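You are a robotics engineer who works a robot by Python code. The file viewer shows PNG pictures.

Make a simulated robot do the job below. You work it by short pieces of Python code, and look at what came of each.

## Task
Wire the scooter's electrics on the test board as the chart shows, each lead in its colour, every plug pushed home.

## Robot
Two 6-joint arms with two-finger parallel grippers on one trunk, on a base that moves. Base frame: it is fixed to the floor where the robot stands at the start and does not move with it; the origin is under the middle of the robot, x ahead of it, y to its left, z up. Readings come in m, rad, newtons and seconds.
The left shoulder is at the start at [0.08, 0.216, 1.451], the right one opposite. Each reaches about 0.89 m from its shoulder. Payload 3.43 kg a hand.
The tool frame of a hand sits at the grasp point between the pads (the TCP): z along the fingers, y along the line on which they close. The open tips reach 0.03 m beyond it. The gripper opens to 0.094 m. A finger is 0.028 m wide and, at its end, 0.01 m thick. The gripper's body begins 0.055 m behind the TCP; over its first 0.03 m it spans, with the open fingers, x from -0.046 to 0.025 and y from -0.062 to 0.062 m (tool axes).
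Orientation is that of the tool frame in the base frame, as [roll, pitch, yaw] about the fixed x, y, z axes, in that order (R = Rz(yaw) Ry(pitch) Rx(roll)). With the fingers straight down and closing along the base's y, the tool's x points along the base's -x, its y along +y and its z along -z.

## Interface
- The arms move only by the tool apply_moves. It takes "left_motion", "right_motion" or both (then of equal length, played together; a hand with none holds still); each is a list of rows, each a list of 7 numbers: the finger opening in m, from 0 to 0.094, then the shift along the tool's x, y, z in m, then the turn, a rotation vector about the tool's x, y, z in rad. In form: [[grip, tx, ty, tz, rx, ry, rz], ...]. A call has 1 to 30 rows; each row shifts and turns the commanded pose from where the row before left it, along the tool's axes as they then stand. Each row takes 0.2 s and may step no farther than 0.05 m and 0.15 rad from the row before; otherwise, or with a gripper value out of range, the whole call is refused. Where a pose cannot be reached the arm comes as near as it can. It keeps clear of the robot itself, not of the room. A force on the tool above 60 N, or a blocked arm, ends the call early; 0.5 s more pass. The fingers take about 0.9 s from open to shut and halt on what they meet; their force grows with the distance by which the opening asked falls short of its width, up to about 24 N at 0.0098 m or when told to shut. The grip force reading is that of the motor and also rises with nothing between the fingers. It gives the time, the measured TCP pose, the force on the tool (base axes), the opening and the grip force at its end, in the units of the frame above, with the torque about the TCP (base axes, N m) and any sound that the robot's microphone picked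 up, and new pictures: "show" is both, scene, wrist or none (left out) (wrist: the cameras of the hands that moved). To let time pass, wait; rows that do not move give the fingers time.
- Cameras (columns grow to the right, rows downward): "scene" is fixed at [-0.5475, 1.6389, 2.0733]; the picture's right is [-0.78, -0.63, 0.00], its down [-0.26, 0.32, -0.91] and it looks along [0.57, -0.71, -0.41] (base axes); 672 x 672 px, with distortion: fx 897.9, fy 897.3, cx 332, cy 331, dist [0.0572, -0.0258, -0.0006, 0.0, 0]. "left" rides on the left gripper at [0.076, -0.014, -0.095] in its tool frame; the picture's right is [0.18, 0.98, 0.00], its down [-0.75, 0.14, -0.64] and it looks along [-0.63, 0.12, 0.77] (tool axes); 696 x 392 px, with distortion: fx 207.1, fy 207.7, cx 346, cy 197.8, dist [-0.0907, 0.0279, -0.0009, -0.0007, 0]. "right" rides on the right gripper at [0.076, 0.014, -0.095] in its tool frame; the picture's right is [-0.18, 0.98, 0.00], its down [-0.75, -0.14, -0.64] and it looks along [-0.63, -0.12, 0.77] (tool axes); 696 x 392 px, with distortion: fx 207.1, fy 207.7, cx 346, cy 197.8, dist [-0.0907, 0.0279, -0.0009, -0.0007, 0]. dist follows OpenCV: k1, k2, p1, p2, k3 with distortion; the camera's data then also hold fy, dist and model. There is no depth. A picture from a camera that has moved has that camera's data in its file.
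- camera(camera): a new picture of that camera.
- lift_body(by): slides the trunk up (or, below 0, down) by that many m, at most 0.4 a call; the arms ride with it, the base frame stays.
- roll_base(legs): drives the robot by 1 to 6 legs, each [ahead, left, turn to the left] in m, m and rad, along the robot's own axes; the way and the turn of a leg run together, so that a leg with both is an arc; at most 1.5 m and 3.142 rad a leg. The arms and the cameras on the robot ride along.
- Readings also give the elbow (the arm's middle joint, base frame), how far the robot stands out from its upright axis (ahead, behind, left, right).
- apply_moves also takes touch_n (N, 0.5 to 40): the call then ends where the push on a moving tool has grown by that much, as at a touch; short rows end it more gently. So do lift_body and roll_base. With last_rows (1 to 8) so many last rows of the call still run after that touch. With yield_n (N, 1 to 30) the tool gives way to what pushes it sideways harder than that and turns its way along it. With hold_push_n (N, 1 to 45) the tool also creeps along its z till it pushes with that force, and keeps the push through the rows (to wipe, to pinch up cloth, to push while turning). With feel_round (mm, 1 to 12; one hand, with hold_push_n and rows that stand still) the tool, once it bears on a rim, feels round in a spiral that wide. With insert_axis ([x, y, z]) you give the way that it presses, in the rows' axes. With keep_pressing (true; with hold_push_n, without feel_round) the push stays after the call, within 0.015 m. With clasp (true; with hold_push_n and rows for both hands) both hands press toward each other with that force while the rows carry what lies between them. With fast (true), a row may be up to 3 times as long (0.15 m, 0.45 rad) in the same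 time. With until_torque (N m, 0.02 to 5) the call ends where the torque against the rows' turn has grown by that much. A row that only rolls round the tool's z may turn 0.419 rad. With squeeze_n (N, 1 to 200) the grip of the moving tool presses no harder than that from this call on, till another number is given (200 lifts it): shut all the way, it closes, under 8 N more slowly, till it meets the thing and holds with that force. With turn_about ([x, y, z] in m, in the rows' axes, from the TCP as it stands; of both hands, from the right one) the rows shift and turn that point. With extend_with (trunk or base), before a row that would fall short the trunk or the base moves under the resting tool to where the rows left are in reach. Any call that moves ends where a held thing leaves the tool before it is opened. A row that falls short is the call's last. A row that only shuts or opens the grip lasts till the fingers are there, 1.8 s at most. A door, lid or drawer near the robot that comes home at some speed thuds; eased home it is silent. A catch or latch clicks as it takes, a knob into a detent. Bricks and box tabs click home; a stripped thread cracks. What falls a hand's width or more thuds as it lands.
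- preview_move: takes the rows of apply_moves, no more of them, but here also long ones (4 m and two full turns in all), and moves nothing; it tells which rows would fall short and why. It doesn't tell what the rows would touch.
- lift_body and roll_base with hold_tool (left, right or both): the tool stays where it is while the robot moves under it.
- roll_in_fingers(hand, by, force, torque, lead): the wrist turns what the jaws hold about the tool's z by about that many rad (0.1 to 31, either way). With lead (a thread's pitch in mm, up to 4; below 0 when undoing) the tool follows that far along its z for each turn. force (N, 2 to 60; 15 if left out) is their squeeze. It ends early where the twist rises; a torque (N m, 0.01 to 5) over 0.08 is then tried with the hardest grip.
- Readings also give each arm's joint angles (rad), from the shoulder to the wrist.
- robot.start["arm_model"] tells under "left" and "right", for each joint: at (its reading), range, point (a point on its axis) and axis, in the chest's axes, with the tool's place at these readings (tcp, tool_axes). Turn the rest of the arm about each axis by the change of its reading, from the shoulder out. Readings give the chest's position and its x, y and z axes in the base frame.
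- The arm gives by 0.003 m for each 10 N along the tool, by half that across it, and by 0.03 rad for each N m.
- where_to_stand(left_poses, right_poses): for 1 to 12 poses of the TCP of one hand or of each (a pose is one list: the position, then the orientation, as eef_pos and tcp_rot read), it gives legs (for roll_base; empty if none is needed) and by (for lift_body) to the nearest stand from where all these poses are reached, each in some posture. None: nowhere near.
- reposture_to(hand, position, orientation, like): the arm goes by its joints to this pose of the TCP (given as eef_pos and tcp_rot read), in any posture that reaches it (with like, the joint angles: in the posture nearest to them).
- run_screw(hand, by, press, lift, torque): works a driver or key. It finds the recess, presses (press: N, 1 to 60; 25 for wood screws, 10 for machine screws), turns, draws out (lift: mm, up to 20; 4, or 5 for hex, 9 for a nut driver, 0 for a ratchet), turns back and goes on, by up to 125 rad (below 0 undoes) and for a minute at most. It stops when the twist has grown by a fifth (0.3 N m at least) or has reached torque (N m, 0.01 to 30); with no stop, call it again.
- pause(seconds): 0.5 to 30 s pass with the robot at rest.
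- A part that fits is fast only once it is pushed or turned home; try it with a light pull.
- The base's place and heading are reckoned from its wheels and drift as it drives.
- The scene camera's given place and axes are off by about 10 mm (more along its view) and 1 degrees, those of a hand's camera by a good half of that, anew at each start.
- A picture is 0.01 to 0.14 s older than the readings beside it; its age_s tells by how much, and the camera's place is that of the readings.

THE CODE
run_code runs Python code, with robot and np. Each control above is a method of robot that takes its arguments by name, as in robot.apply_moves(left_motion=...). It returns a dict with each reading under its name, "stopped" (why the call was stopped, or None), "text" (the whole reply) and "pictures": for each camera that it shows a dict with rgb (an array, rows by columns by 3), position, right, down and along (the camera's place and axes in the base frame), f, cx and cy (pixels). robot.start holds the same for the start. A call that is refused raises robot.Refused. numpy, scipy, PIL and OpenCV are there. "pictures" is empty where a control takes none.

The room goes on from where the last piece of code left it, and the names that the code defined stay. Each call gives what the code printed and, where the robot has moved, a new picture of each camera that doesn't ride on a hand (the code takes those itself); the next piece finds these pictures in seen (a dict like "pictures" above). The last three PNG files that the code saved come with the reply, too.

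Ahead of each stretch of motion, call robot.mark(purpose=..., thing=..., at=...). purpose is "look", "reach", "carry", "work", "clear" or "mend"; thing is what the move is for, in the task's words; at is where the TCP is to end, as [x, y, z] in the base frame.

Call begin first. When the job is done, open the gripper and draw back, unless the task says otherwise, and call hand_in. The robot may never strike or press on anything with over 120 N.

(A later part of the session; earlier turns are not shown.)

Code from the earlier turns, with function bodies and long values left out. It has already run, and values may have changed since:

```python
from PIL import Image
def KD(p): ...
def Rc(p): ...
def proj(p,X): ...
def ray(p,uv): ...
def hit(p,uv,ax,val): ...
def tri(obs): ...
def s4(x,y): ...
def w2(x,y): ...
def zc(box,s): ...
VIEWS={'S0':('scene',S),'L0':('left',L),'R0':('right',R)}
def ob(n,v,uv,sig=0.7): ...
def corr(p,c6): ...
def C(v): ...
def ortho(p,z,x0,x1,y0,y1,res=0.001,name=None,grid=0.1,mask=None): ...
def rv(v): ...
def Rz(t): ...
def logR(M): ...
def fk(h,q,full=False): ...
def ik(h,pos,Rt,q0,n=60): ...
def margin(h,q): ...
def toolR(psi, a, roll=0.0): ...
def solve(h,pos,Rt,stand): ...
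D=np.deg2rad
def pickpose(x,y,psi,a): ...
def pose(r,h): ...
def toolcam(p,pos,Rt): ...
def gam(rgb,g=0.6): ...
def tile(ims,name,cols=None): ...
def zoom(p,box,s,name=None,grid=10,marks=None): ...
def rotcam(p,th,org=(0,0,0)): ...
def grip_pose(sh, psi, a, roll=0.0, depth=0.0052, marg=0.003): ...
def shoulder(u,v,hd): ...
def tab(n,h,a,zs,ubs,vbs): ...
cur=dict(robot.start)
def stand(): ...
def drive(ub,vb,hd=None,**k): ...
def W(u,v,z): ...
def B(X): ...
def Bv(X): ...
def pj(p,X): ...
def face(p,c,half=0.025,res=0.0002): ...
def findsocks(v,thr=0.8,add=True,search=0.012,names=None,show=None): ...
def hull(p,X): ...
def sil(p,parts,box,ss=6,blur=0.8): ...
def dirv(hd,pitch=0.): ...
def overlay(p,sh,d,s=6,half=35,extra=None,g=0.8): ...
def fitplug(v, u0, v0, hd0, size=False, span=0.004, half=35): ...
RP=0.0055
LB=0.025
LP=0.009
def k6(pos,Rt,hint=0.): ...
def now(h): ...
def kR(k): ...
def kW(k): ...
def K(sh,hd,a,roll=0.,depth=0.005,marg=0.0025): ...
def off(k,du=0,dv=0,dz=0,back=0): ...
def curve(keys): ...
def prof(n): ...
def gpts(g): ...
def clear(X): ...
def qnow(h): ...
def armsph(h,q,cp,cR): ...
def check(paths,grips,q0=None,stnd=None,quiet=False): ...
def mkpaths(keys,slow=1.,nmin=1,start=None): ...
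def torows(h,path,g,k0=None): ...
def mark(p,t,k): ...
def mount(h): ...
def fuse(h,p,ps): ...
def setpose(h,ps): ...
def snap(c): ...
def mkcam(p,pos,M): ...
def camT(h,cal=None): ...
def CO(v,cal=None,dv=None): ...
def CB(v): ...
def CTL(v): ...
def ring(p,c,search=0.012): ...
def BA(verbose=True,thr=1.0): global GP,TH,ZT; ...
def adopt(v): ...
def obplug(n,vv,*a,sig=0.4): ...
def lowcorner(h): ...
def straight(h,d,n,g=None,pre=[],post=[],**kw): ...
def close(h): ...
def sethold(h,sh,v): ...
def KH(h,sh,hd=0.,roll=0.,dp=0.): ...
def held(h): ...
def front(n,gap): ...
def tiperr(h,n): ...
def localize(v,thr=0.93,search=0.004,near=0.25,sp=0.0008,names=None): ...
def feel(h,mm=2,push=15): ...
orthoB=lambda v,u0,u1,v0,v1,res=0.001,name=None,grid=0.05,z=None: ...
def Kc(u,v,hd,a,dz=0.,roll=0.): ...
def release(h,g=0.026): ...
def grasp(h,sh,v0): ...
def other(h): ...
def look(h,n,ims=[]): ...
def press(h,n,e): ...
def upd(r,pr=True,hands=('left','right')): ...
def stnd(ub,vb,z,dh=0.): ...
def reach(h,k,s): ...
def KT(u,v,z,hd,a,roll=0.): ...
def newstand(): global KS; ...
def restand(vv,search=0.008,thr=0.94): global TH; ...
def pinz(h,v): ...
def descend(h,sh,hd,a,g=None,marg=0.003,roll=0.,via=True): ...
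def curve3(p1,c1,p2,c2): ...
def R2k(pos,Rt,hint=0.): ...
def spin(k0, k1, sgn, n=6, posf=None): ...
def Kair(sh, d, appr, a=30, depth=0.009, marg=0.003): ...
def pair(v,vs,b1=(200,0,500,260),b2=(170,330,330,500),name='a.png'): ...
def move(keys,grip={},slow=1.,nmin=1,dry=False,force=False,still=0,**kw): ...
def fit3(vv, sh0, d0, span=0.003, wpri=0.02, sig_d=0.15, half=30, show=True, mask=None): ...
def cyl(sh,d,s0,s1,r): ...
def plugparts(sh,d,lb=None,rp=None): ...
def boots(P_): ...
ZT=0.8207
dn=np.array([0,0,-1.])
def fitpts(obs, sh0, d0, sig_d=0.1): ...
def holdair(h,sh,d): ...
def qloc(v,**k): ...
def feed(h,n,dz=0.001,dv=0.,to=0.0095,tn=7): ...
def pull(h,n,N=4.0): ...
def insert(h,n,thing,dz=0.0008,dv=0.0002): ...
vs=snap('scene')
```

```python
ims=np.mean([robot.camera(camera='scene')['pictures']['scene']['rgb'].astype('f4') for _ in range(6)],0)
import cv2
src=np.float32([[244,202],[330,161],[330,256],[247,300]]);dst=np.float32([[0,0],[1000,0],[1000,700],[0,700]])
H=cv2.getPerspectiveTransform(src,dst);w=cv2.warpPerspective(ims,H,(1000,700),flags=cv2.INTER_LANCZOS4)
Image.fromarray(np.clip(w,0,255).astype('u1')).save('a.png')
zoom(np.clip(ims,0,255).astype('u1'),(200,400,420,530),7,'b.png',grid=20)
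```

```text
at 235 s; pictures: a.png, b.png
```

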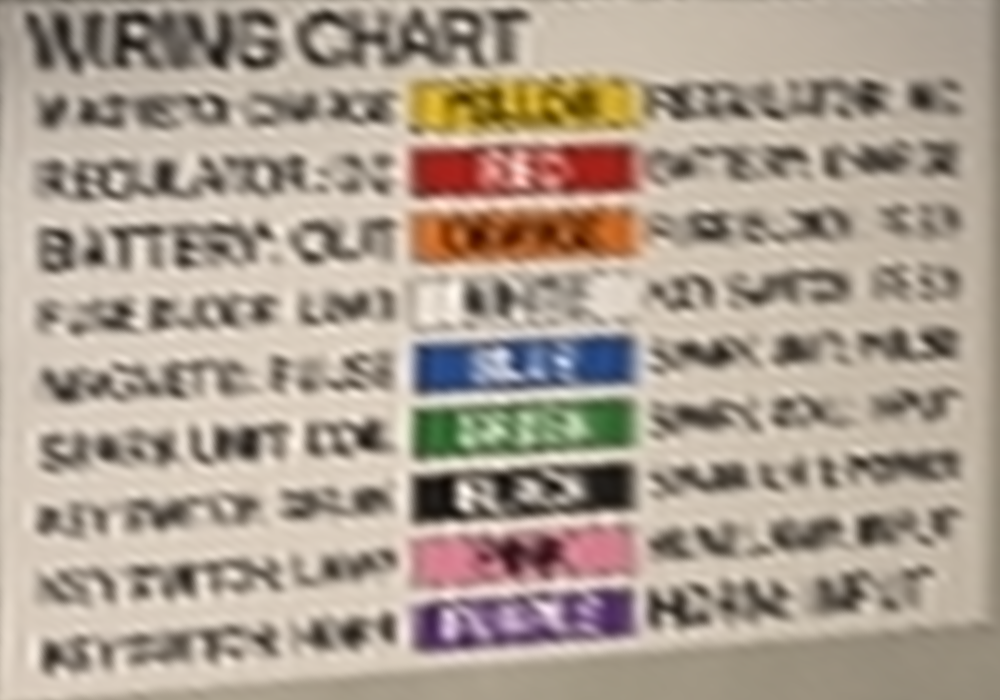

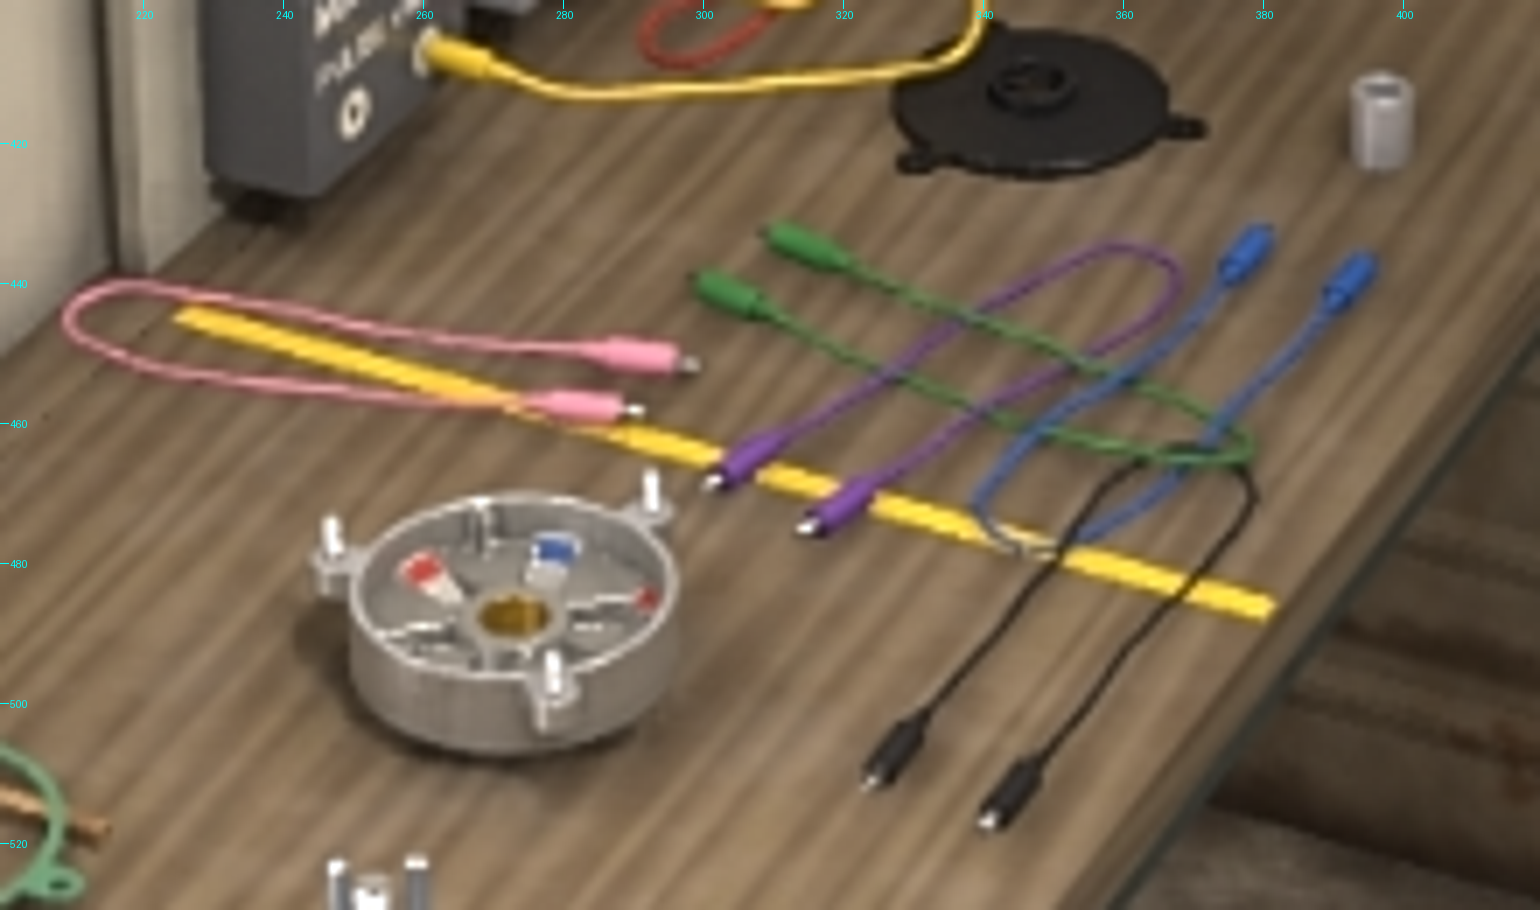

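```python
print(cur['text'] if 'text' in cur else '')
S=stand()
for nm,(u,v,hd) in dict(Kin=(0.581,0.149,88),Kout=(0.536,0.154,88),Pin=(0.707,0.017,77),Pout=(0.665,0.025,78),Bin=(.602,-.2,-90),pk1=(0.773,-0.030,191),pk2=(.775,.004,180)).items():
    sh=np.array([u,v,ZT+RP])+dirv(D(hd))*LB/2
    print(nm,[[reach(h,K(sh,hd,a),S) for a in(25,30,40)] for h in('left','right')])
for h in('left','right'): print([np.round(j['range'],2).tolist() for j in robot.start['arm_model'][h]['joints']] if 'joints' in robot.start['arm_model'][h] else robot.start['arm_model'][h])
```

```text
time: 235.4
left_eef_pos: [0.998, -0.3298, 1.0453]
left_tcp_rot: [-3.14, 0.478, -2.93]
left_contact_force: [3.2, 0.5, -0.3]
left_mean force: [2.84, 0.49, 0.15]
left_wrist_torque: [-0.02, -0.09, -0.02]
left_grip_width: 0.0109
left_grasp_force: 24.0
left_joint angles: [-0.56, 0.541, 0.0, 1.363, -0.251, -1.492, 0.536]
left_elbow: [0.6135, -0.2429, 1.159]
right_eef_pos: [0.9661, -0.5442, 1.06]
right_tcp_rot: [-3.14, 0.604, -2.667]
right_contact_force: [-0.1, -0.5, -0.3]
right_mean force: [0.08, -0.32, -0.17]
right_wrist_torque: [0.0, 0.0, -0.01]
right_grip_width: 0.0258
right_grasp_force: 0.0
right_joint angles: [0.234, 0.11, 0.0, 2.012, 0.278, -1.578, -0.426]
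right_elbow: [0.5733, -0.5882, 1.0938]
left joints allow a turn about the tool's z of: [3.491, -2.443]
trunk travel left (down, up): [-0.783, 0.057]
robot x, y, heading: [0.3745, -0.3944, 0.203]
stands out: [0.651, 0.402, 0.352, 0.361]
chest position: [0.3738, -0.3903, 1.451]
chest axes: [[0.9793, 0.2025, -0.0008], [-0.2025, 0.9793, 0.0001], [0.0008, 0.0001, 1.0]]
Kin [['0.82', '0.90', '1.05'], [' -- ', ' -- ', ' -- ']]
Kout [['0.84', '0.87', '0.93'], [' -- ', ' -- ', ' -- ']]
Pin [['0.74', '0.79', '0.88'], [' -- ', ' -- ', ' -- ']]
Pout [['0.75', '0.81', '0.91'], [' -- ', ' -- ', ' -- ']]
Bin [['0.26', '0.22', '0.14'], [' -- ', ' -- ', ' -- ']]
pk1 [[' -- ', ' -- ', ' -- '], [' -- ', ' -- ', ' -- ']]
pk2 [[' -- ', ' -- ', ' -- '], [' -- ', ' -- ', ' -- ']]
{'at': [-0.17314, 0.29671, 0.0, 1.67377, 0.0, -1.97048, 0.17314], 'range': [[-1.8675, 1.8675], [-1.15192, 2.16421], [0.0, 0.0], [0.03491, 2.56563], [-2.86234, 2.86234], [-2.00713, 2.00713], [-3.00197, 3.00197]], 'point': [[0.0796, 0.2157, 0.1021], [0.0796, 0.2157, 0.0002], [0.111, 0.2102, -0.1037], [0.219, 0.1913, -0.3355], [0.3254, 0.1727, -0.33], [0.5213, 0.1384, -0.246], [0.5213, 0.1384, -0.316]], 'axis': [[-0.0002, 0.0, 1.0], [-0.1723, -0.985, 0.0], [0.0, 0.0, 0.0], [-0.1723, -0.985, 0.0], [-0.9073, 0.1587, -0.3893], [-0.1723, -0.985, -0.0001], [-0.0002, 0.0, 1.0]], 'slides': [False, False, False, False, False, False, False], 'tcp': [0.5214, 0.1384, -0.451], 'tool_axes': [[-1.0, 0.0, -0.0002], [0.0, 1.0, 0.0], [0.0002, 0.0, -1.0]]}
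{'at': [0.12933, 0.27803, 0.0, 1.70082, 0.0, -1.97903, -0.12915], 'range': [[-1.8675, 1.8675], [-1.15192, 2.16421], [0.0, 0.0], [0.03491, 2.56563], [-2.86234, 2.86234], [-2.00713, 2.00713], [-3.00197, 3.00197]], 'point': [[0.0796, -0.2156, 0.1021], [0.0796, -0.2156, 0.0002], [0.1093, -0.2194, -0.1043], [0.2137, -0.233, -0.3381], [0.3207, -0.2469, -0.3317], [0.5173, -0.2725, -0.246], [0.5173, -0.2725, -0.316]], 'axis': [[0.0002, 0.0, -1.0], [-0.1289, -0.9917, 0.0], [0.0, 0.0, 0.0], [-0.1289, -0.9917, 0.0], [0.9101, -0.1183, 0.3971], [-0.1289, -0.9917, 0.0001], [0.0001, -0.0001, -1.0]], 'slides': [False, False, False, False, False, False, False], 'tcp': [0.5173, -0.2725, -0.451], 'tool_axes': [[-1.0, 0.0001, -0.0001], [0.0001, 1.0, -0.0001], [0.0001, -0.0001, -1.0]]}
at 235 s; pictures: none, as the robot has not moved
```

```python
k0=now('left');kb=off(k0,back=0.03,du=-0.004)
mark('clear','white lead',kb);release('left',0.026)
sh=np.array([0.581,0.149,ZT+RP])+dirv(D(88))*LB/2
kh=off(K(sh,88,30),dz=0.028,back=0.012)
mark('reach','black lead',K(sh,88,30))
r=move({'left':[kb,KT(0.83,-0.44,1.10,10,28),KT(0.66,-0.05,1.0,62,30),kh]},still=1)
v=snap('left');s1,h1,im=fitplug(v,0.581,0.149,88,half=42)
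tile([im,zoom(gam(VIEWS[v][1]['rgb'],.8),(0,0,696,392),2,grid=0)],'a.png')
```

```text
t=236.4  | l B=[ 0.8949 -0.5223  1.0455] F=[-0.5  0.1  0.1] grip=0.0257/0 
left rows 22 ikerr 0.0000 margin 0.14 dq 0.14 q [ 0.87 -0.04  1.67 -0.34 -1.23  0.72] {('fing', 'upbox'): (0.0112, 0)}
 arms apart 0.107
t=241.2  | l B=[0.5806 0.1287 0.8941] F=[ 0.  -0.4 -0.3] grip=0.0257/0 
  err mm [0.4 2.4 1.8] deg [-0.11 -0.09  0.03]
L146 centre [0.5807 0.1526] hd 91.4 sh [0.5805 0.1651 0.8262] cost 0.151 []
at 241 s; pictures: scene
```

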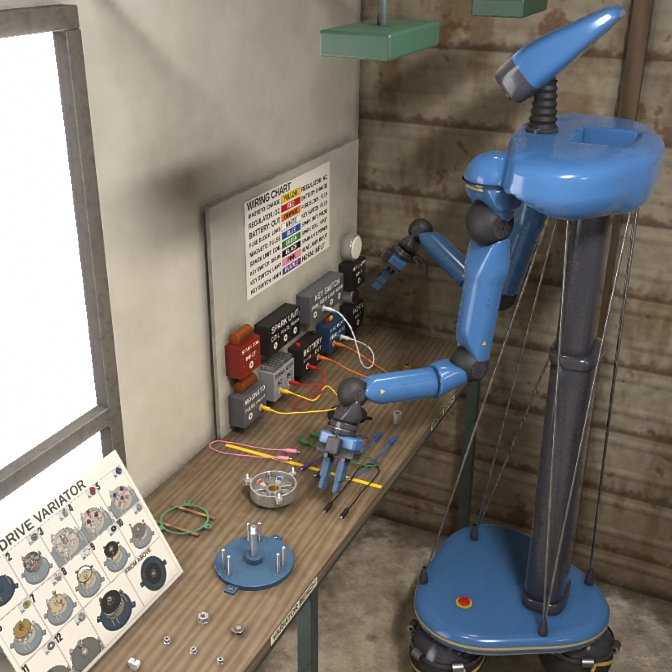

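```python
im.save('a.png');zoom(gam(VIEWS[v][1]['rgb'],.8),(0,0,696,392),2,'b.png',grid=0)
```

```text
at 241 s; pictures: a.png, b.png
```

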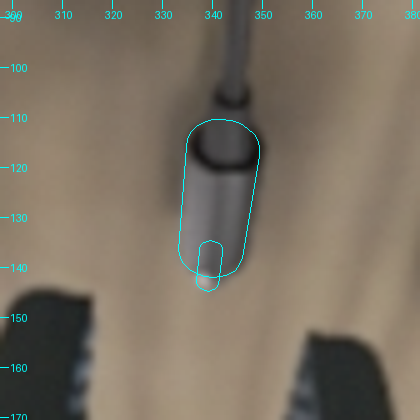

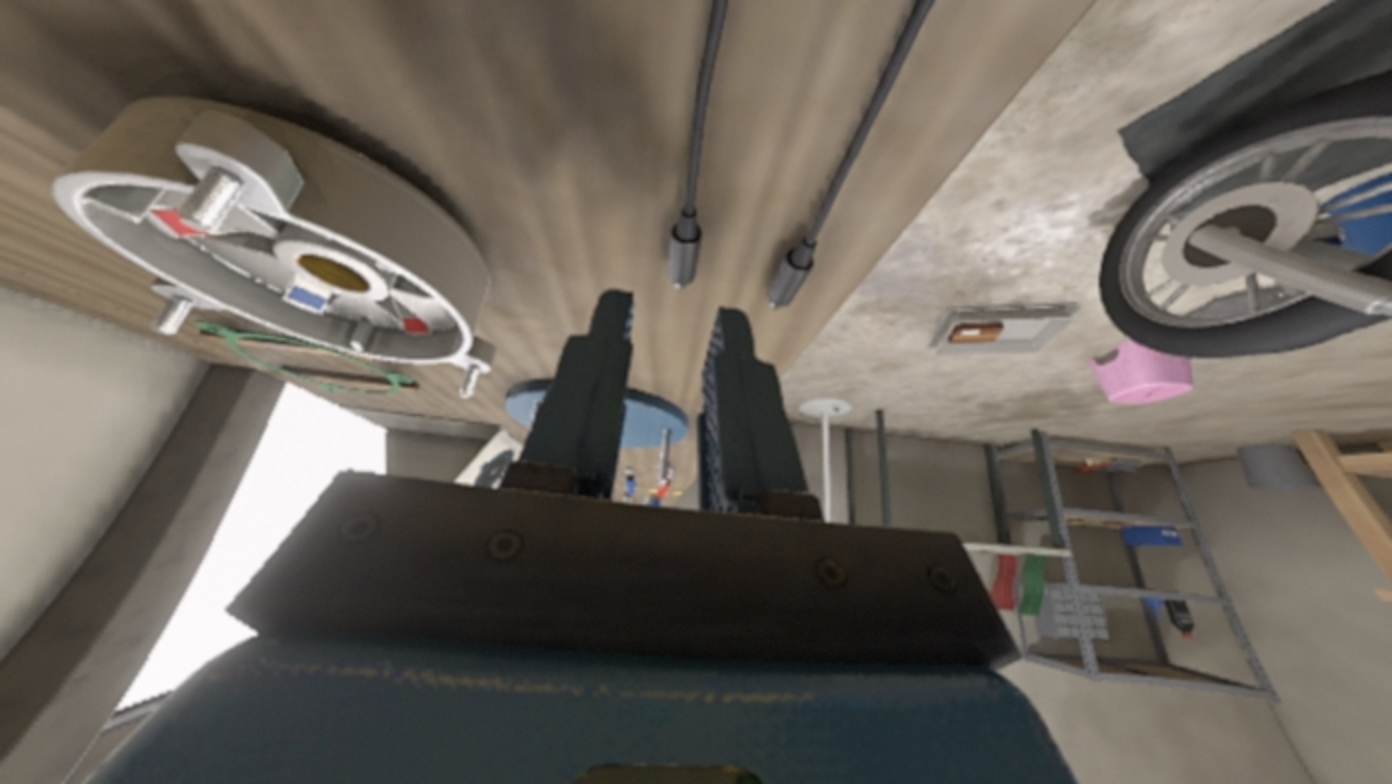

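```python
mark('reach','black lead',K(s1,90,30))
v0=descend('left',s1,90,30)
```

```text
left rows 3 ikerr 0.0000 margin 0.80 dq 0.07 q [ 0.88 -0.    1.52 -0.36 -1.12  0.79] {('fing', 'table'): (0.002, 2)}
 arms apart 0.311
t=242.1  | l B=[0.5814 0.1365 0.8561] F=[-0.1 -0.3  0.4] grip=0.0257/0 
  err mm [1.  1.2 0.7] deg [-0.25 -0.09 -0.03]
t=243.6 stopped in row 5 (left hand): the force on the tool changed by as much as was asked; the c | l B=[0.5805 0.1351 0.8538] F=[-0.6 -0.2  1.1] grip=0.0257/0 
 low corner [0.5812 0.1385 0.8201]
L147 centre [0.5808 0.1553] hd 91.3 sh [0.5805 0.1678 0.8262] cost 0.455 []
  refit minus plan (mm) [0.1 2.7 0. ]
at 244 s; pictures: scene, a.png
```

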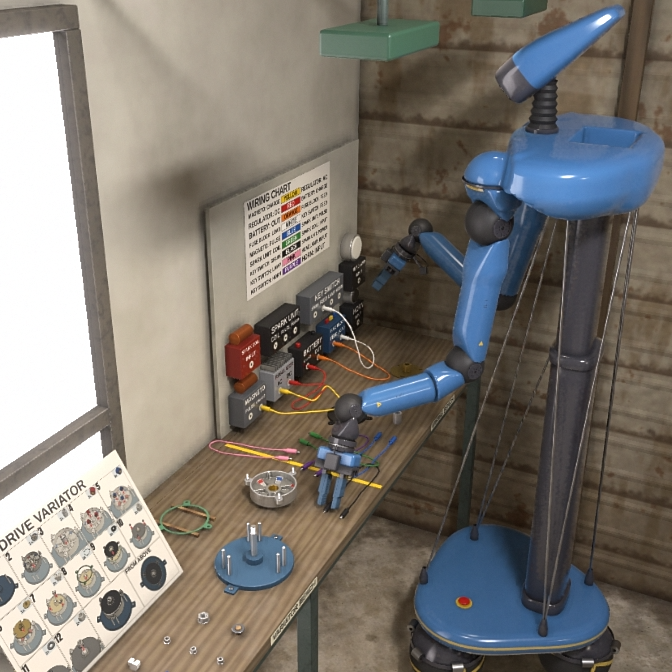

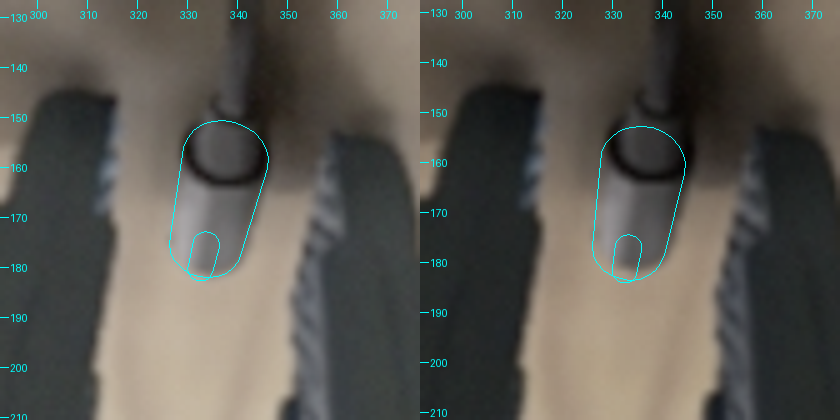

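```python
im=grasp('left',s1+np.array([0,0.0005,0]),v0);im.save('a.png')
ap=np.array([.8,1,0]);ap/=np.linalg.norm(ap)
def AK(u,v,z,hd,dp): return KH('left',[u,v,z],hd,0,dp)
for zA,vA in((1.50,-.46),(1.57,-.46),(1.55,-.42),(1.50,-.40)):
    kl=[AK(.581,.19,.86,90,0),AK(.59,.235,.97,85,3),AK(.615,.235,1.18,70,18),AK(.67,.18,1.38,50,35),AK(.82,-.1,zA-.04,20,45),AK(.885,vA,zA,0,45)]
    shB=np.array([.84,vA,zA-.47]);kg=Kair(shB,dn,ap,depth=.008,marg=.0025);kp=off(kg,back=0);kp[:3]-=ap*.07
    k0=now('right');kr=spin(k0,kp,+1,5,lambda t:k0[:3]+(kp[:3]-k0[:3])*t+np.array([-.03,0,.02])*np.sin(np.pi*t))
    print(zA,vA);P_=move({'left':kl,'right':kr},dry=True)
```

```text
t=244.6  | l B=[0.5806 0.135  0.8538] F=[-0.1 -0.5  0.7] grip=0.0105/24 
shoulder in tool [-0.0127  0.0009  0.0387] tilt [29.863  -0.0432]
 front corner behind shoulder by 0.0036
1.5 -0.46
left rows 33 ikerr 0.0208 margin 0.00 dq 0.12 q [-0.65  0.85  2.18 -0.64 -1.75  0.07] {('fing', 'table'): (0.0133, 0)}
right rows 33 ikerr 0.0000 margin 0.38 dq 0.10 q [ 0.01 -0.08  2.01  0.81 -1.24  2.24] {}
 arms apart 0.146
PREVIEW left hand would fall short: row 16, 17, 18, 19, 20, 21, 22, 23, 24, 25, 26, 27, 28, 29, 30 (row 16: joint 3 at its end (1 is at the shoulder); short by 0.01 m and 0.017 rad; another posture of the arm reaches the last pose; with extend_with the robot looks for a place from which the rows are in reach)
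1.57 -0.46
left rows 33 ikerr 0.0612 margin 0.00 dq 0.12 q [-0.65  1.05  2.09 -0.65 -1.84 -0.  ] {('fing', 'table'): (0.0136, 0)}
right rows 33 ikerr 0.0000 margin 0.30 dq 0.11 q [ 0.01 -0.01  2.17  0.77 -1.4   2.41] {}
 arms apart 0.111
PREVIEW left hand would fall short: row 16, 17, 18, 19, 20, 21, 22, 23, 24, 25, 26, 27, 28, 29, 30 (row 16: joint 3, 5 at its end (1 is at the shoulder); short by 0.031 m and 0.052 rad; another posture of the arm reaches the last pose; with extend_with the robot looks for a place from which the rows are in reach)
1.55 -0.42
left rows 32 ikerr 0.0437 margin 0.00 dq 0.11 q [-0.55  0.99  2.2  -0.57 -1.87 -0.03] {('fing', 'table'): (0.0135, 0)}
right rows 32 ikerr 0.0000 margin 0.32 dq 0.11 q [-0.11 -0.03  2.12  0.69 -1.28  2.44] {}
 arms apart 0.099
PREVIEW left hand would fall short: row 18, 19, 20, 21, 22, 23, 24, 25, 26, 27, 28, 29, 30 (row 18: joint 3, 5 at its end (1 is at the shoulder); short by 0.031 m and 0.052 rad; another posture of the arm reaches the last pose; with extend_with the robot looks for a place from which the rows are in reach)
1.5 -0.4
left rows 31 ikerr 0.0229 margin 0.00 dq 0.11 q [-0.5   0.83  2.29 -0.51 -1.82  0.01] {('fing', 'table'): (0.0135, 0)}
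right rows 31 ikerr 0.0000 margin 0.37 dq 0.12 q [-0.18 -0.07  1.99  0.69 -1.12  2.38] {}
 arms apart 0.117
PREVIEW left hand would fall short: row 17, 18, 19, 20, 21, 22, 23, 24, 25, 26, 27, 28, 29, 30 (row 17: joint 3 at its end (1 is at the shoulder); short by 0.028 m and 0.052 rad; another posture of the arm reaches the last pose; with extend_with the robot looks for a place from which the rows are in reach)
at 245 s; pictures: scene, a.png
```

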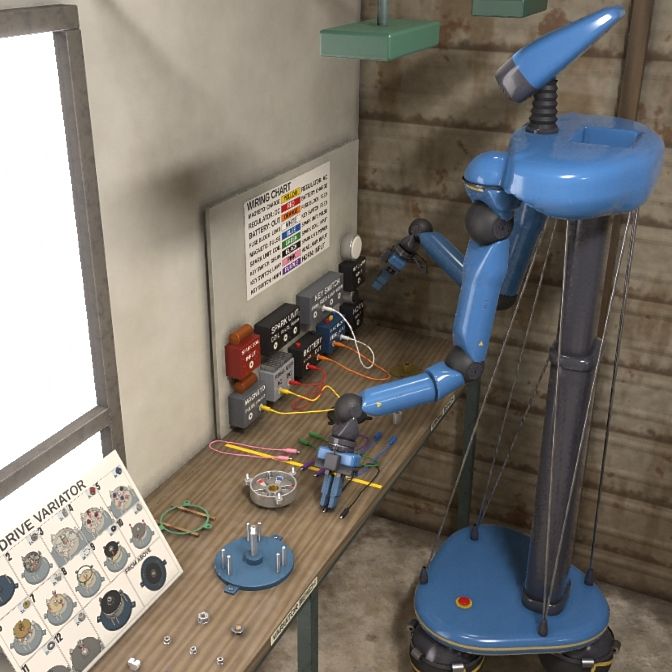

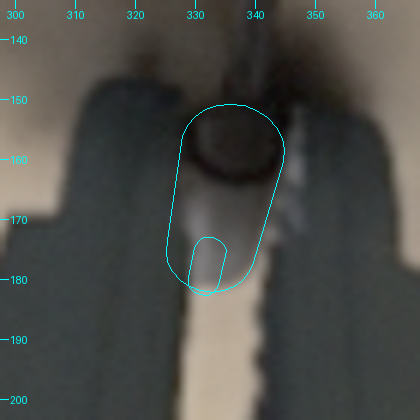

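```python
kl=[AK(.581,.19,.86,90,0),AK(.59,.24,.97,85,3),AK(.62,.245,1.16,72,16)]
mark('carry','black lead',kl[-1])
r=move({'left':kl},slow=1.3)
vs=snap('scene');zoom(VIEWS[vs][1],(200,340,420,560),5,'a.png',grid=20)
```

```text
left rows 13 ikerr 0.0000 margin 0.38 dq 0.08 q [ 0.98  0.26  2.14 -0.2  -1.62  0.19] {('fing', 'table'): (0.0102, 0)}
 arms apart 0.311
t=247.7  | l B=[0.6083 0.2095 1.1786] F=[-0.5  0.1  0.7] grip=0.0105/24 
  err mm [-0.3 -0.7  0.8] deg [0.25 0.15 0.34]
at 248 s; pictures: scene, a.png
```

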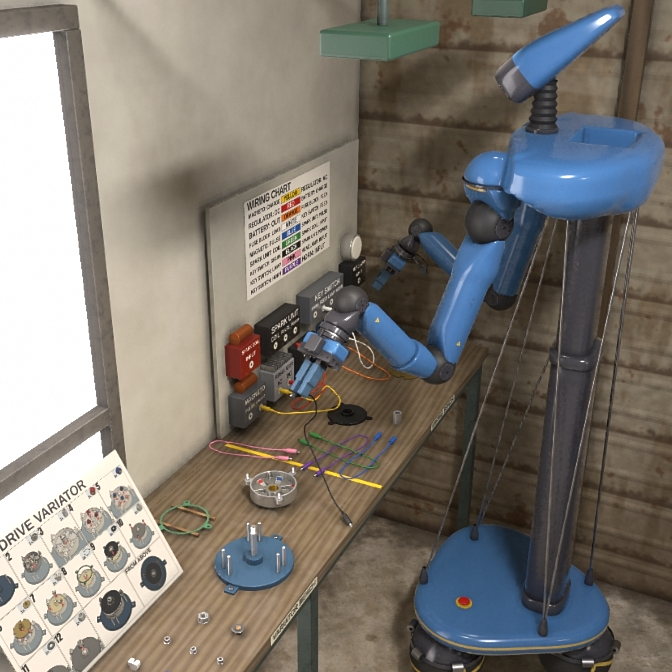

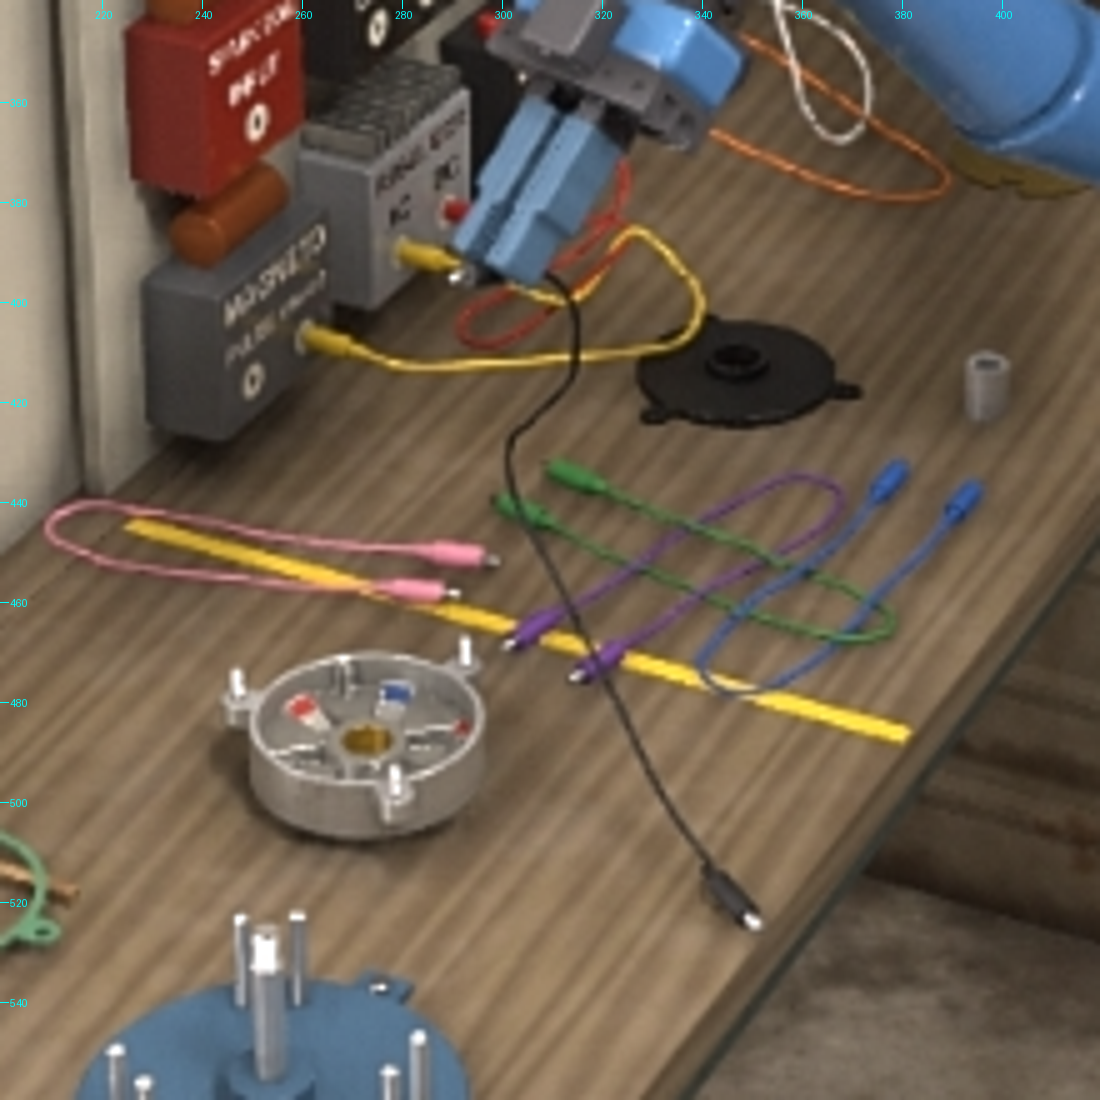

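```python
for zA,vA in((1.52,-.46),(1.52,-.42)):
    kl=[AK(.665,.235,1.32,58,34),AK(.77,.15,1.44,38,45),AK(.88,-.12,zA-.01,15,45),AK(.885,vA,zA,0,45)]
    shB=np.array([.84,vA,zA-.47]);kg=Kair(shB,dn,ap,depth=.008,marg=.0025);kp=off(kg,back=0);kp[:3]-=ap*.08
    k0=now('right');kr=spin(k0,kp,+1,5,lambda t:k0[:3]+(kp[:3]-k0[:3])*t+np.array([-.03,0,.02])*np.sin(np.pi*t))
    print(zA,vA,kp.round(3));P_=move({'left':kl,'right':kr},dry=True,slow=1.15)
```

```text
1.52 -0.46 [ 0.775 -0.542  1.079 -2.246 -1.047  0.   ]
left rows 29 ikerr 0.0000 margin 0.03 dq 0.09 q [-0.65  0.91  2.16 -0.64 -1.78  0.04] {}
right rows 29 ikerr 0.0000 margin 0.35 dq 0.12 q [ 0.04 -0.08  2.07  0.81 -1.3   2.27] {}
 arms apart 0.136
1.52 -0.42 [ 0.775 -0.502  1.079 -2.246 -1.047  0.   ]
left rows 28 ikerr 0.0000 margin 0.03 dq 0.09 q [-0.56  0.9   2.24 -0.56 -1.83  0.  ] {}
right rows 28 ikerr 0.0000 margin 0.35 dq 0.13 q [-0.09 -0.08  2.07  0.73 -1.22  2.36] {}
 arms apart 0.116
at 249 s; pictures: scene
```

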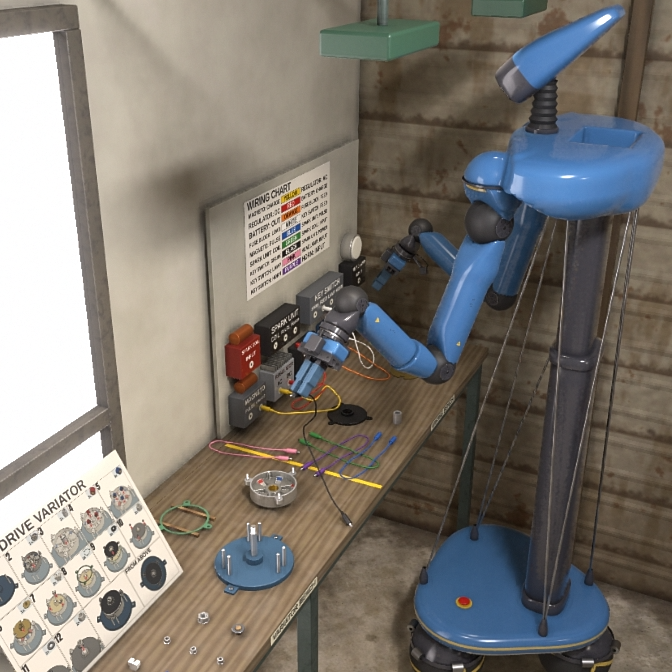

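```python
zA,vA=1.52,-.45
kl=[AK(.67,.24,1.32,56,36),AK(.785,.16,1.44,38,48),AK(.89,-.12,zA-.015,12,50),AK(.885,vA,zA,0,45)]
shB=np.array([.84,vA,zA-.47]);kg=Kair(shB,dn,ap,depth=.008,marg=.0025);kp=off(kg,back=0);kp[:3]-=ap*.075
k0=now('right');kr=spin(k0,kp,+1,5,lambda t:k0[:3]+(kp[:3]-k0[:3])*t+np.array([-.03,0,.02])*np.sin(np.pi*t))
mark('carry','black lead',kl[-1])
r=move({'left':kl,'right':kr},{'right':0.04},slow=1.15)
upd(robot.pause(seconds=2))
v=snap('right');vs=snap('scene');pair(v,vs,b2=(250,200,420,400))
print(pj(CB(v),shB),pj(CB(vs),shB))
```

```text
left rows 29 ikerr 0.0000 margin 0.14 dq 0.10 q [-0.63  0.91  2.18 -0.62 -1.79  0.03] {}
right rows 29 ikerr 0.0000 margin 0.36 dq 0.12 q [-0.01 -0.07  2.06  0.78 -1.27  2.3 ] {}
 arms apart 0.130
t=255.0  | l B=[ 0.8447 -0.4511  1.5185] F=[ 1.7 -0.6  0.5] grip=0.0105/24 | r B=[ 0.7785 -0.5289  1.0782] F=[-0.1 -0.2  1.1] grip=0.0397/0 
  err mm [ 0.4 -1.1  0.6] deg [-0.33  0.19  0.04]
  err mm [ 0.8 -1.1 -1. ] deg [-0.02  0.07  0.05]
t=257.1  | l B=[ 0.8447 -0.4509  1.5184] F=[ 0.   0.  -0.4] grip=0.0105/24 | r B=[ 0.7785 -0.5291  1.0782] F=[ 0.3 -0.6 -0.6] grip=0.0397/0 
[338.0114  96.1583] [337.9953 310.8902]
at 257 s; pictures: scene, a.png
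```

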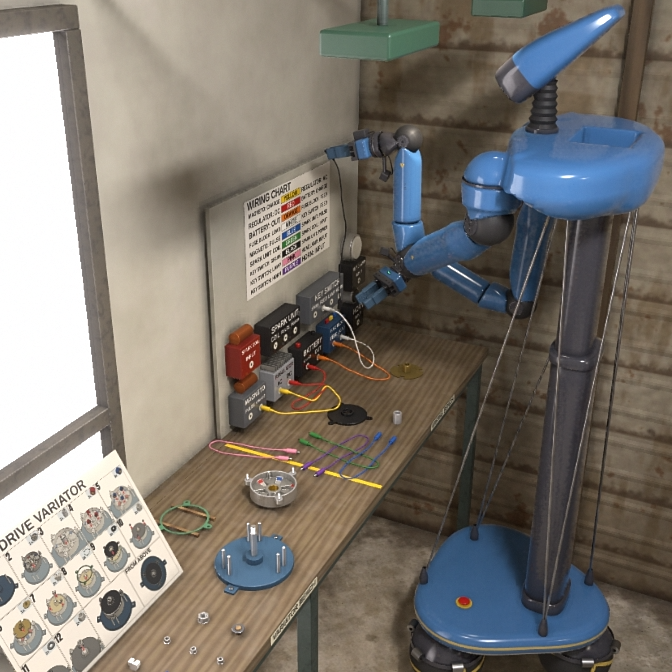

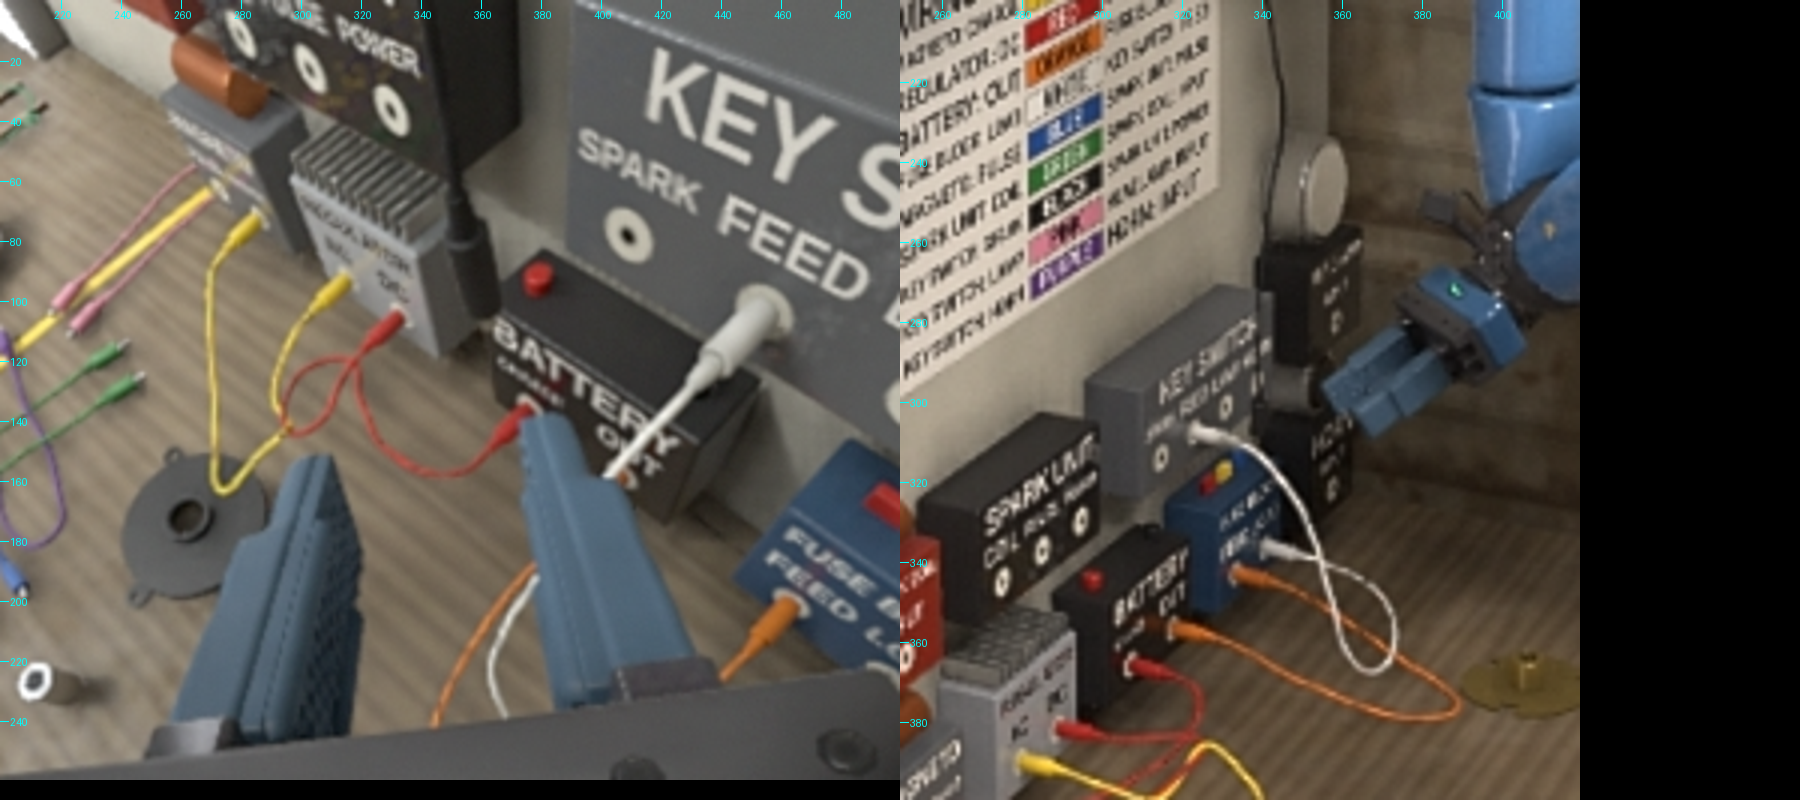

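```python
def avg(v,n=5):
    c=VIEWS[v][0];return np.clip(np.mean([robot.camera(camera=c)['pictures'][c]['rgb'].astype('f4') for _ in range(n)],0),0,255).astype('u1')
v=snap('right');vs=snap('scene');qloc(v);A1=avg(v);A2=avg(vs)
tile([zoom(gam(A1,.6),(325,40,395,120),10,grid=10),zoom(gam(A2,.6),(320,272,360,316),18,grid=5)],'a.png')
```

```text
at 259 s; pictures: a.png
```

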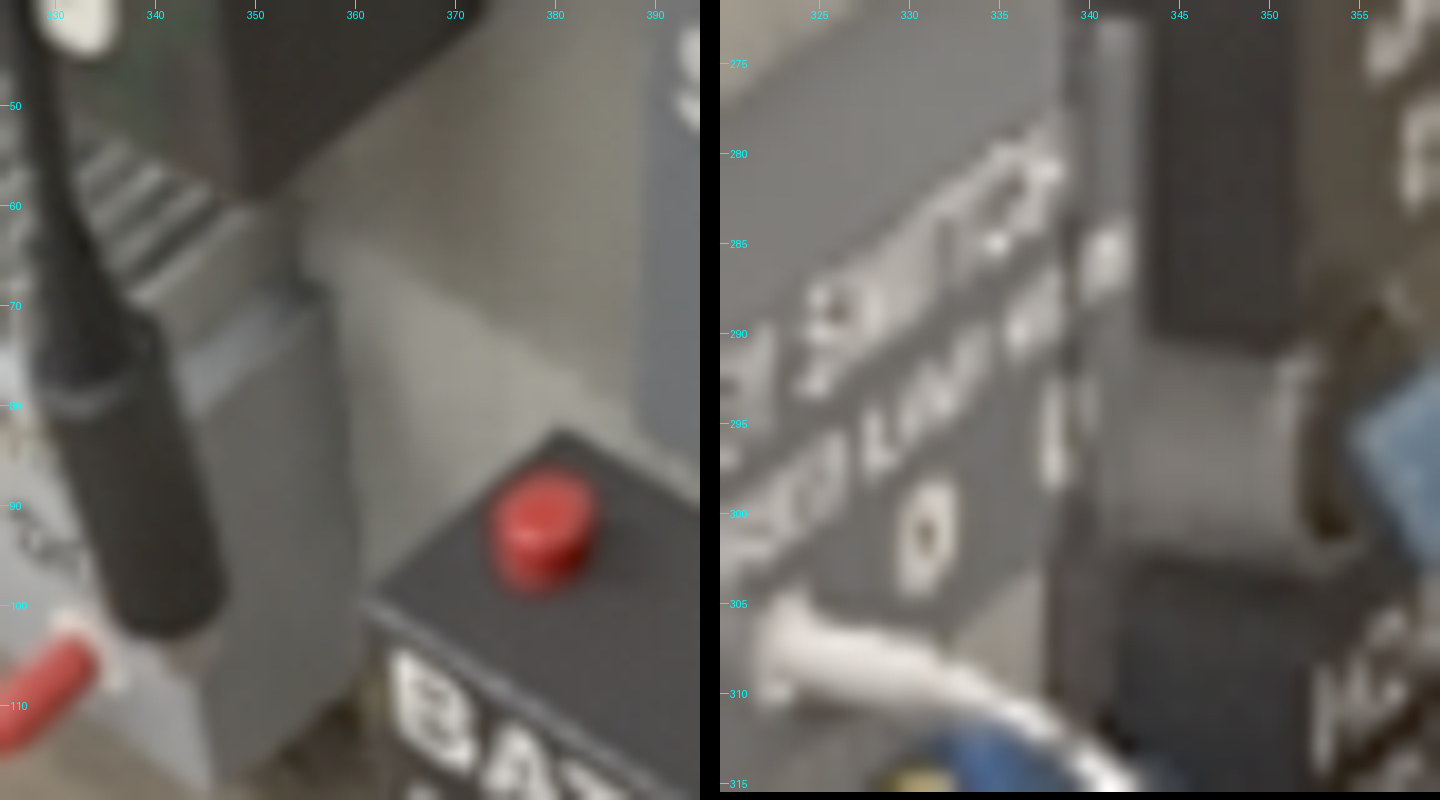

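```python
import time
upd(robot.pause(seconds=2))
ims=[]
for i in range(6):
    r=robot.camera(camera='right');ims.append(zoom(gam(r['pictures']['right']['rgb'],.6),(305,40,385,120),4,grid=10));print(r.get('time'));time.sleep(0.2)
tile(ims,'a.png',3)
```

```text
t=261.4  | l B=[ 0.8447 -0.4509  1.5185] F=[-0.   1.2 -0.7] grip=0.0105/24 | r B=[ 0.7785 -0.5291  1.0782] F=[-0.4  0.2  0.1] grip=0.0397/0 
None
None
None
None
None
None
at 261 s; pictures: scene, a.png
```

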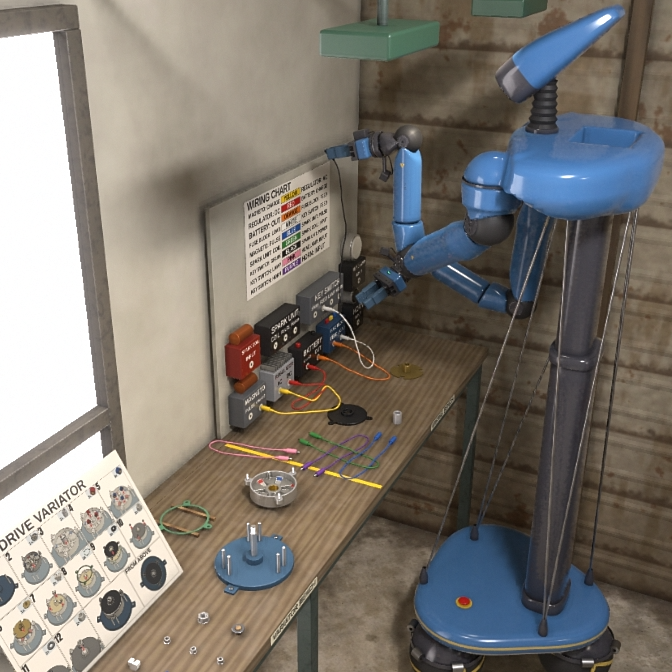

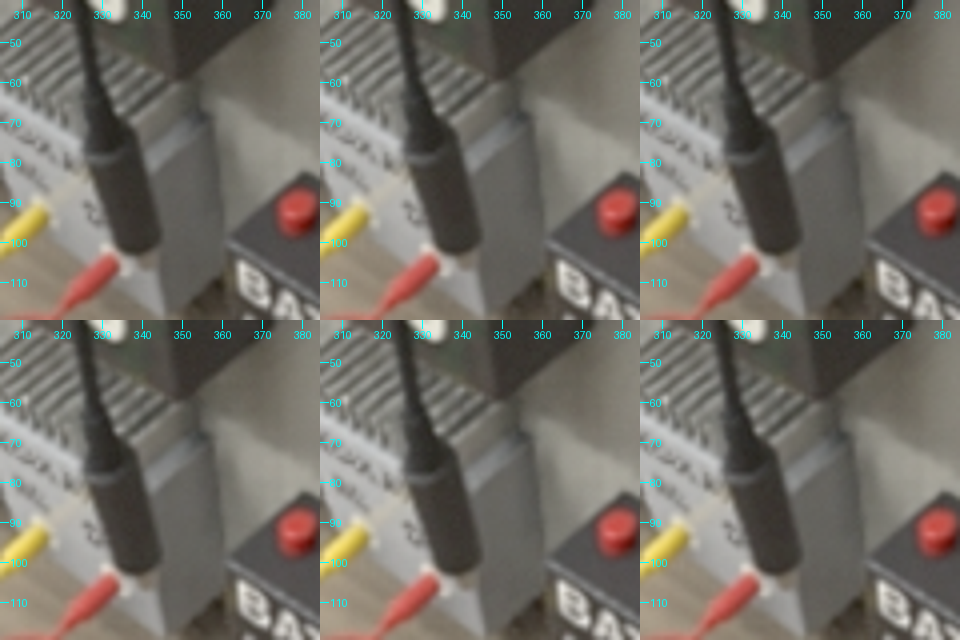

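```python
bg=VIEWS[[k for k in VIEWS if k[0]=='S'][-3]][1]['rgb'];print([k for k in VIEWS if k[0]=='S'][-4:])
v=snap('right');vs=snap('scene');qloc(v);A1=avg(v);A2=avg(vs)
df=np.clip(128+2.5*(A2.astype('f4')-bg.astype('f4')),0,255).astype('u1')
tile([zoom(gam(A1,.6),(310,50,370,120),10,grid=10),zoom(gam(A2,.6),(322,280,356,320),17,grid=5),zoom(df,(322,280,356,320),17,grid=5)],'a.png')
```

```text
['S145', 'S149', 'S151', 'S153']
at 261 s; pictures: a.png
```

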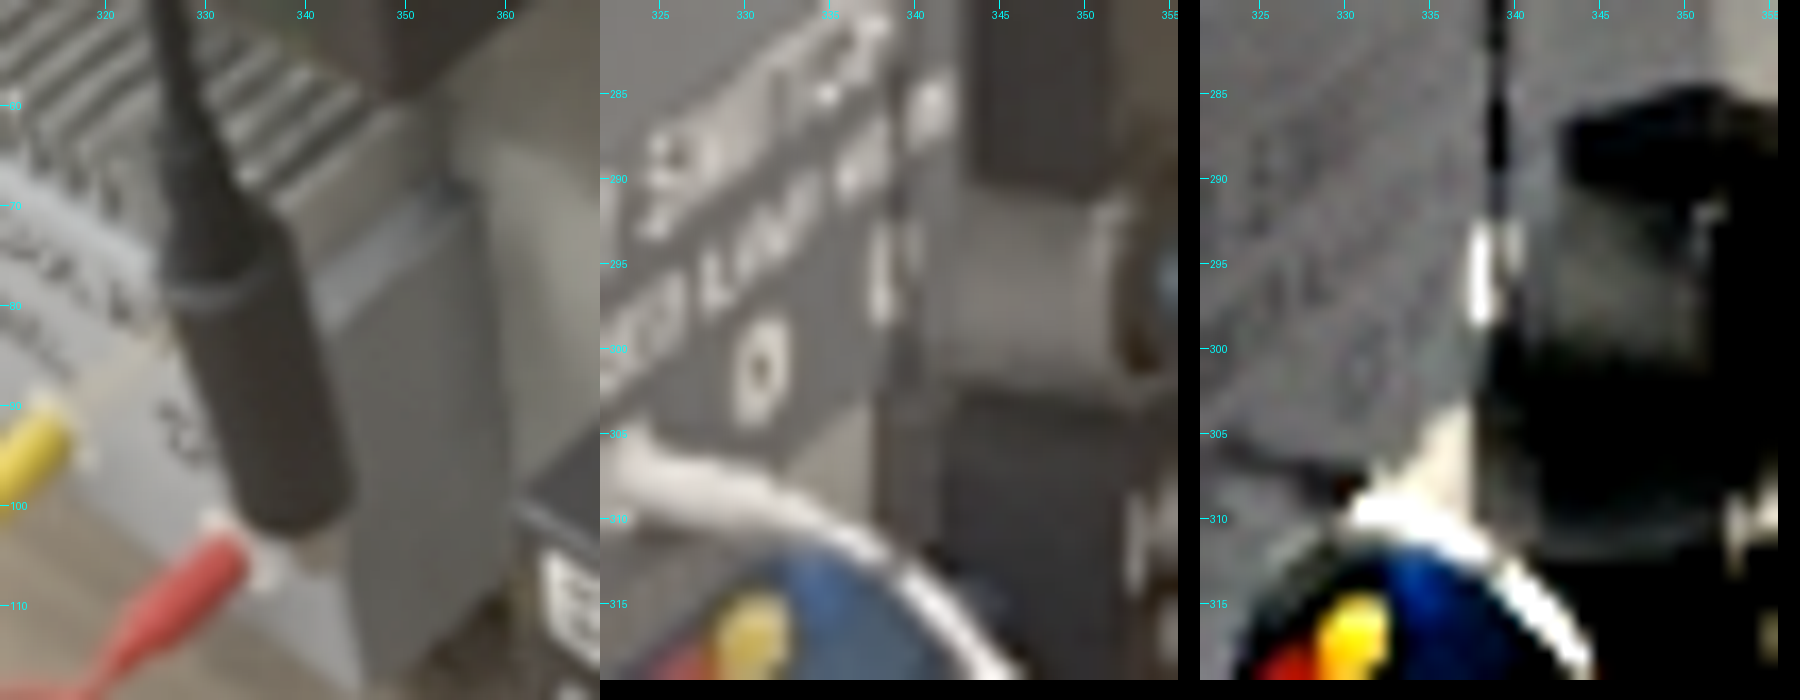

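```python
shB,dB=fitpts([(v,-LB,(331.8,75),.5),(v,0,(338.9,99),.5),(v,LP,(341,104.5),1),(vs,-LB,(339.3,302.3),.7),(vs,0,(339.7,310.7),.7)],shB,dn)
tile([overlay(CB(v),shB,dB,g=.6),overlay(CB(vs),shB,dB,half=15,s=14,g=.6)],'a.png')
kg=Kair(shB,dB,ap,depth=.008,marg=.0025);print(kg,now('right'))
```

```text
sh [ 0.8382 -0.454   1.0506] d [ 0.041  0.    -0.999] res [ 0.1  0.1 -0.1 -0.6 -0.   1.4  0.4  0.3 -0.8 -0.5  0.4 -0.2]
[ 0.8215 -0.4733  1.0792 -2.2455 -1.0731  0.032 ] [ 0.7777 -0.5301  1.078  -2.2447 -1.0468  0.0014]
at 261 s; pictures: a.png
```

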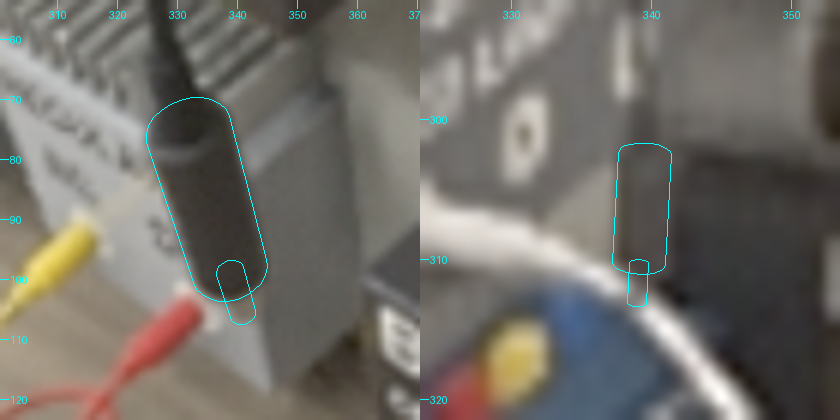

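```python
mark('reach','black lead',kg)
v1=v
r=move({'right':[kg]},{'right':0.032},slow=2,still=1)
v=snap('right');qloc(v);A1=avg(v)
tile([overlay(CB(v),shB,dB,g=.6,half=35,s=10),zoom(gam(A1,.6),(305,125,375,195),10,grid=10)],'a.png')
```

```text
right rows 6 ikerr 0.0000 margin 0.52 dq 0.04 q [-0.16  0.04  1.92  0.7  -1.13  2.36] {}
 arms apart 0.123
t=263.0  | r B=[ 0.8212 -0.4706  1.0805] F=[-0.1 -0.2 -0.1] grip=0.0316/0 
  err mm [-0.3  2.6  1.3] deg [-0.06 -0.17  0.09]
at 263 s; pictures: scene, a.png
```

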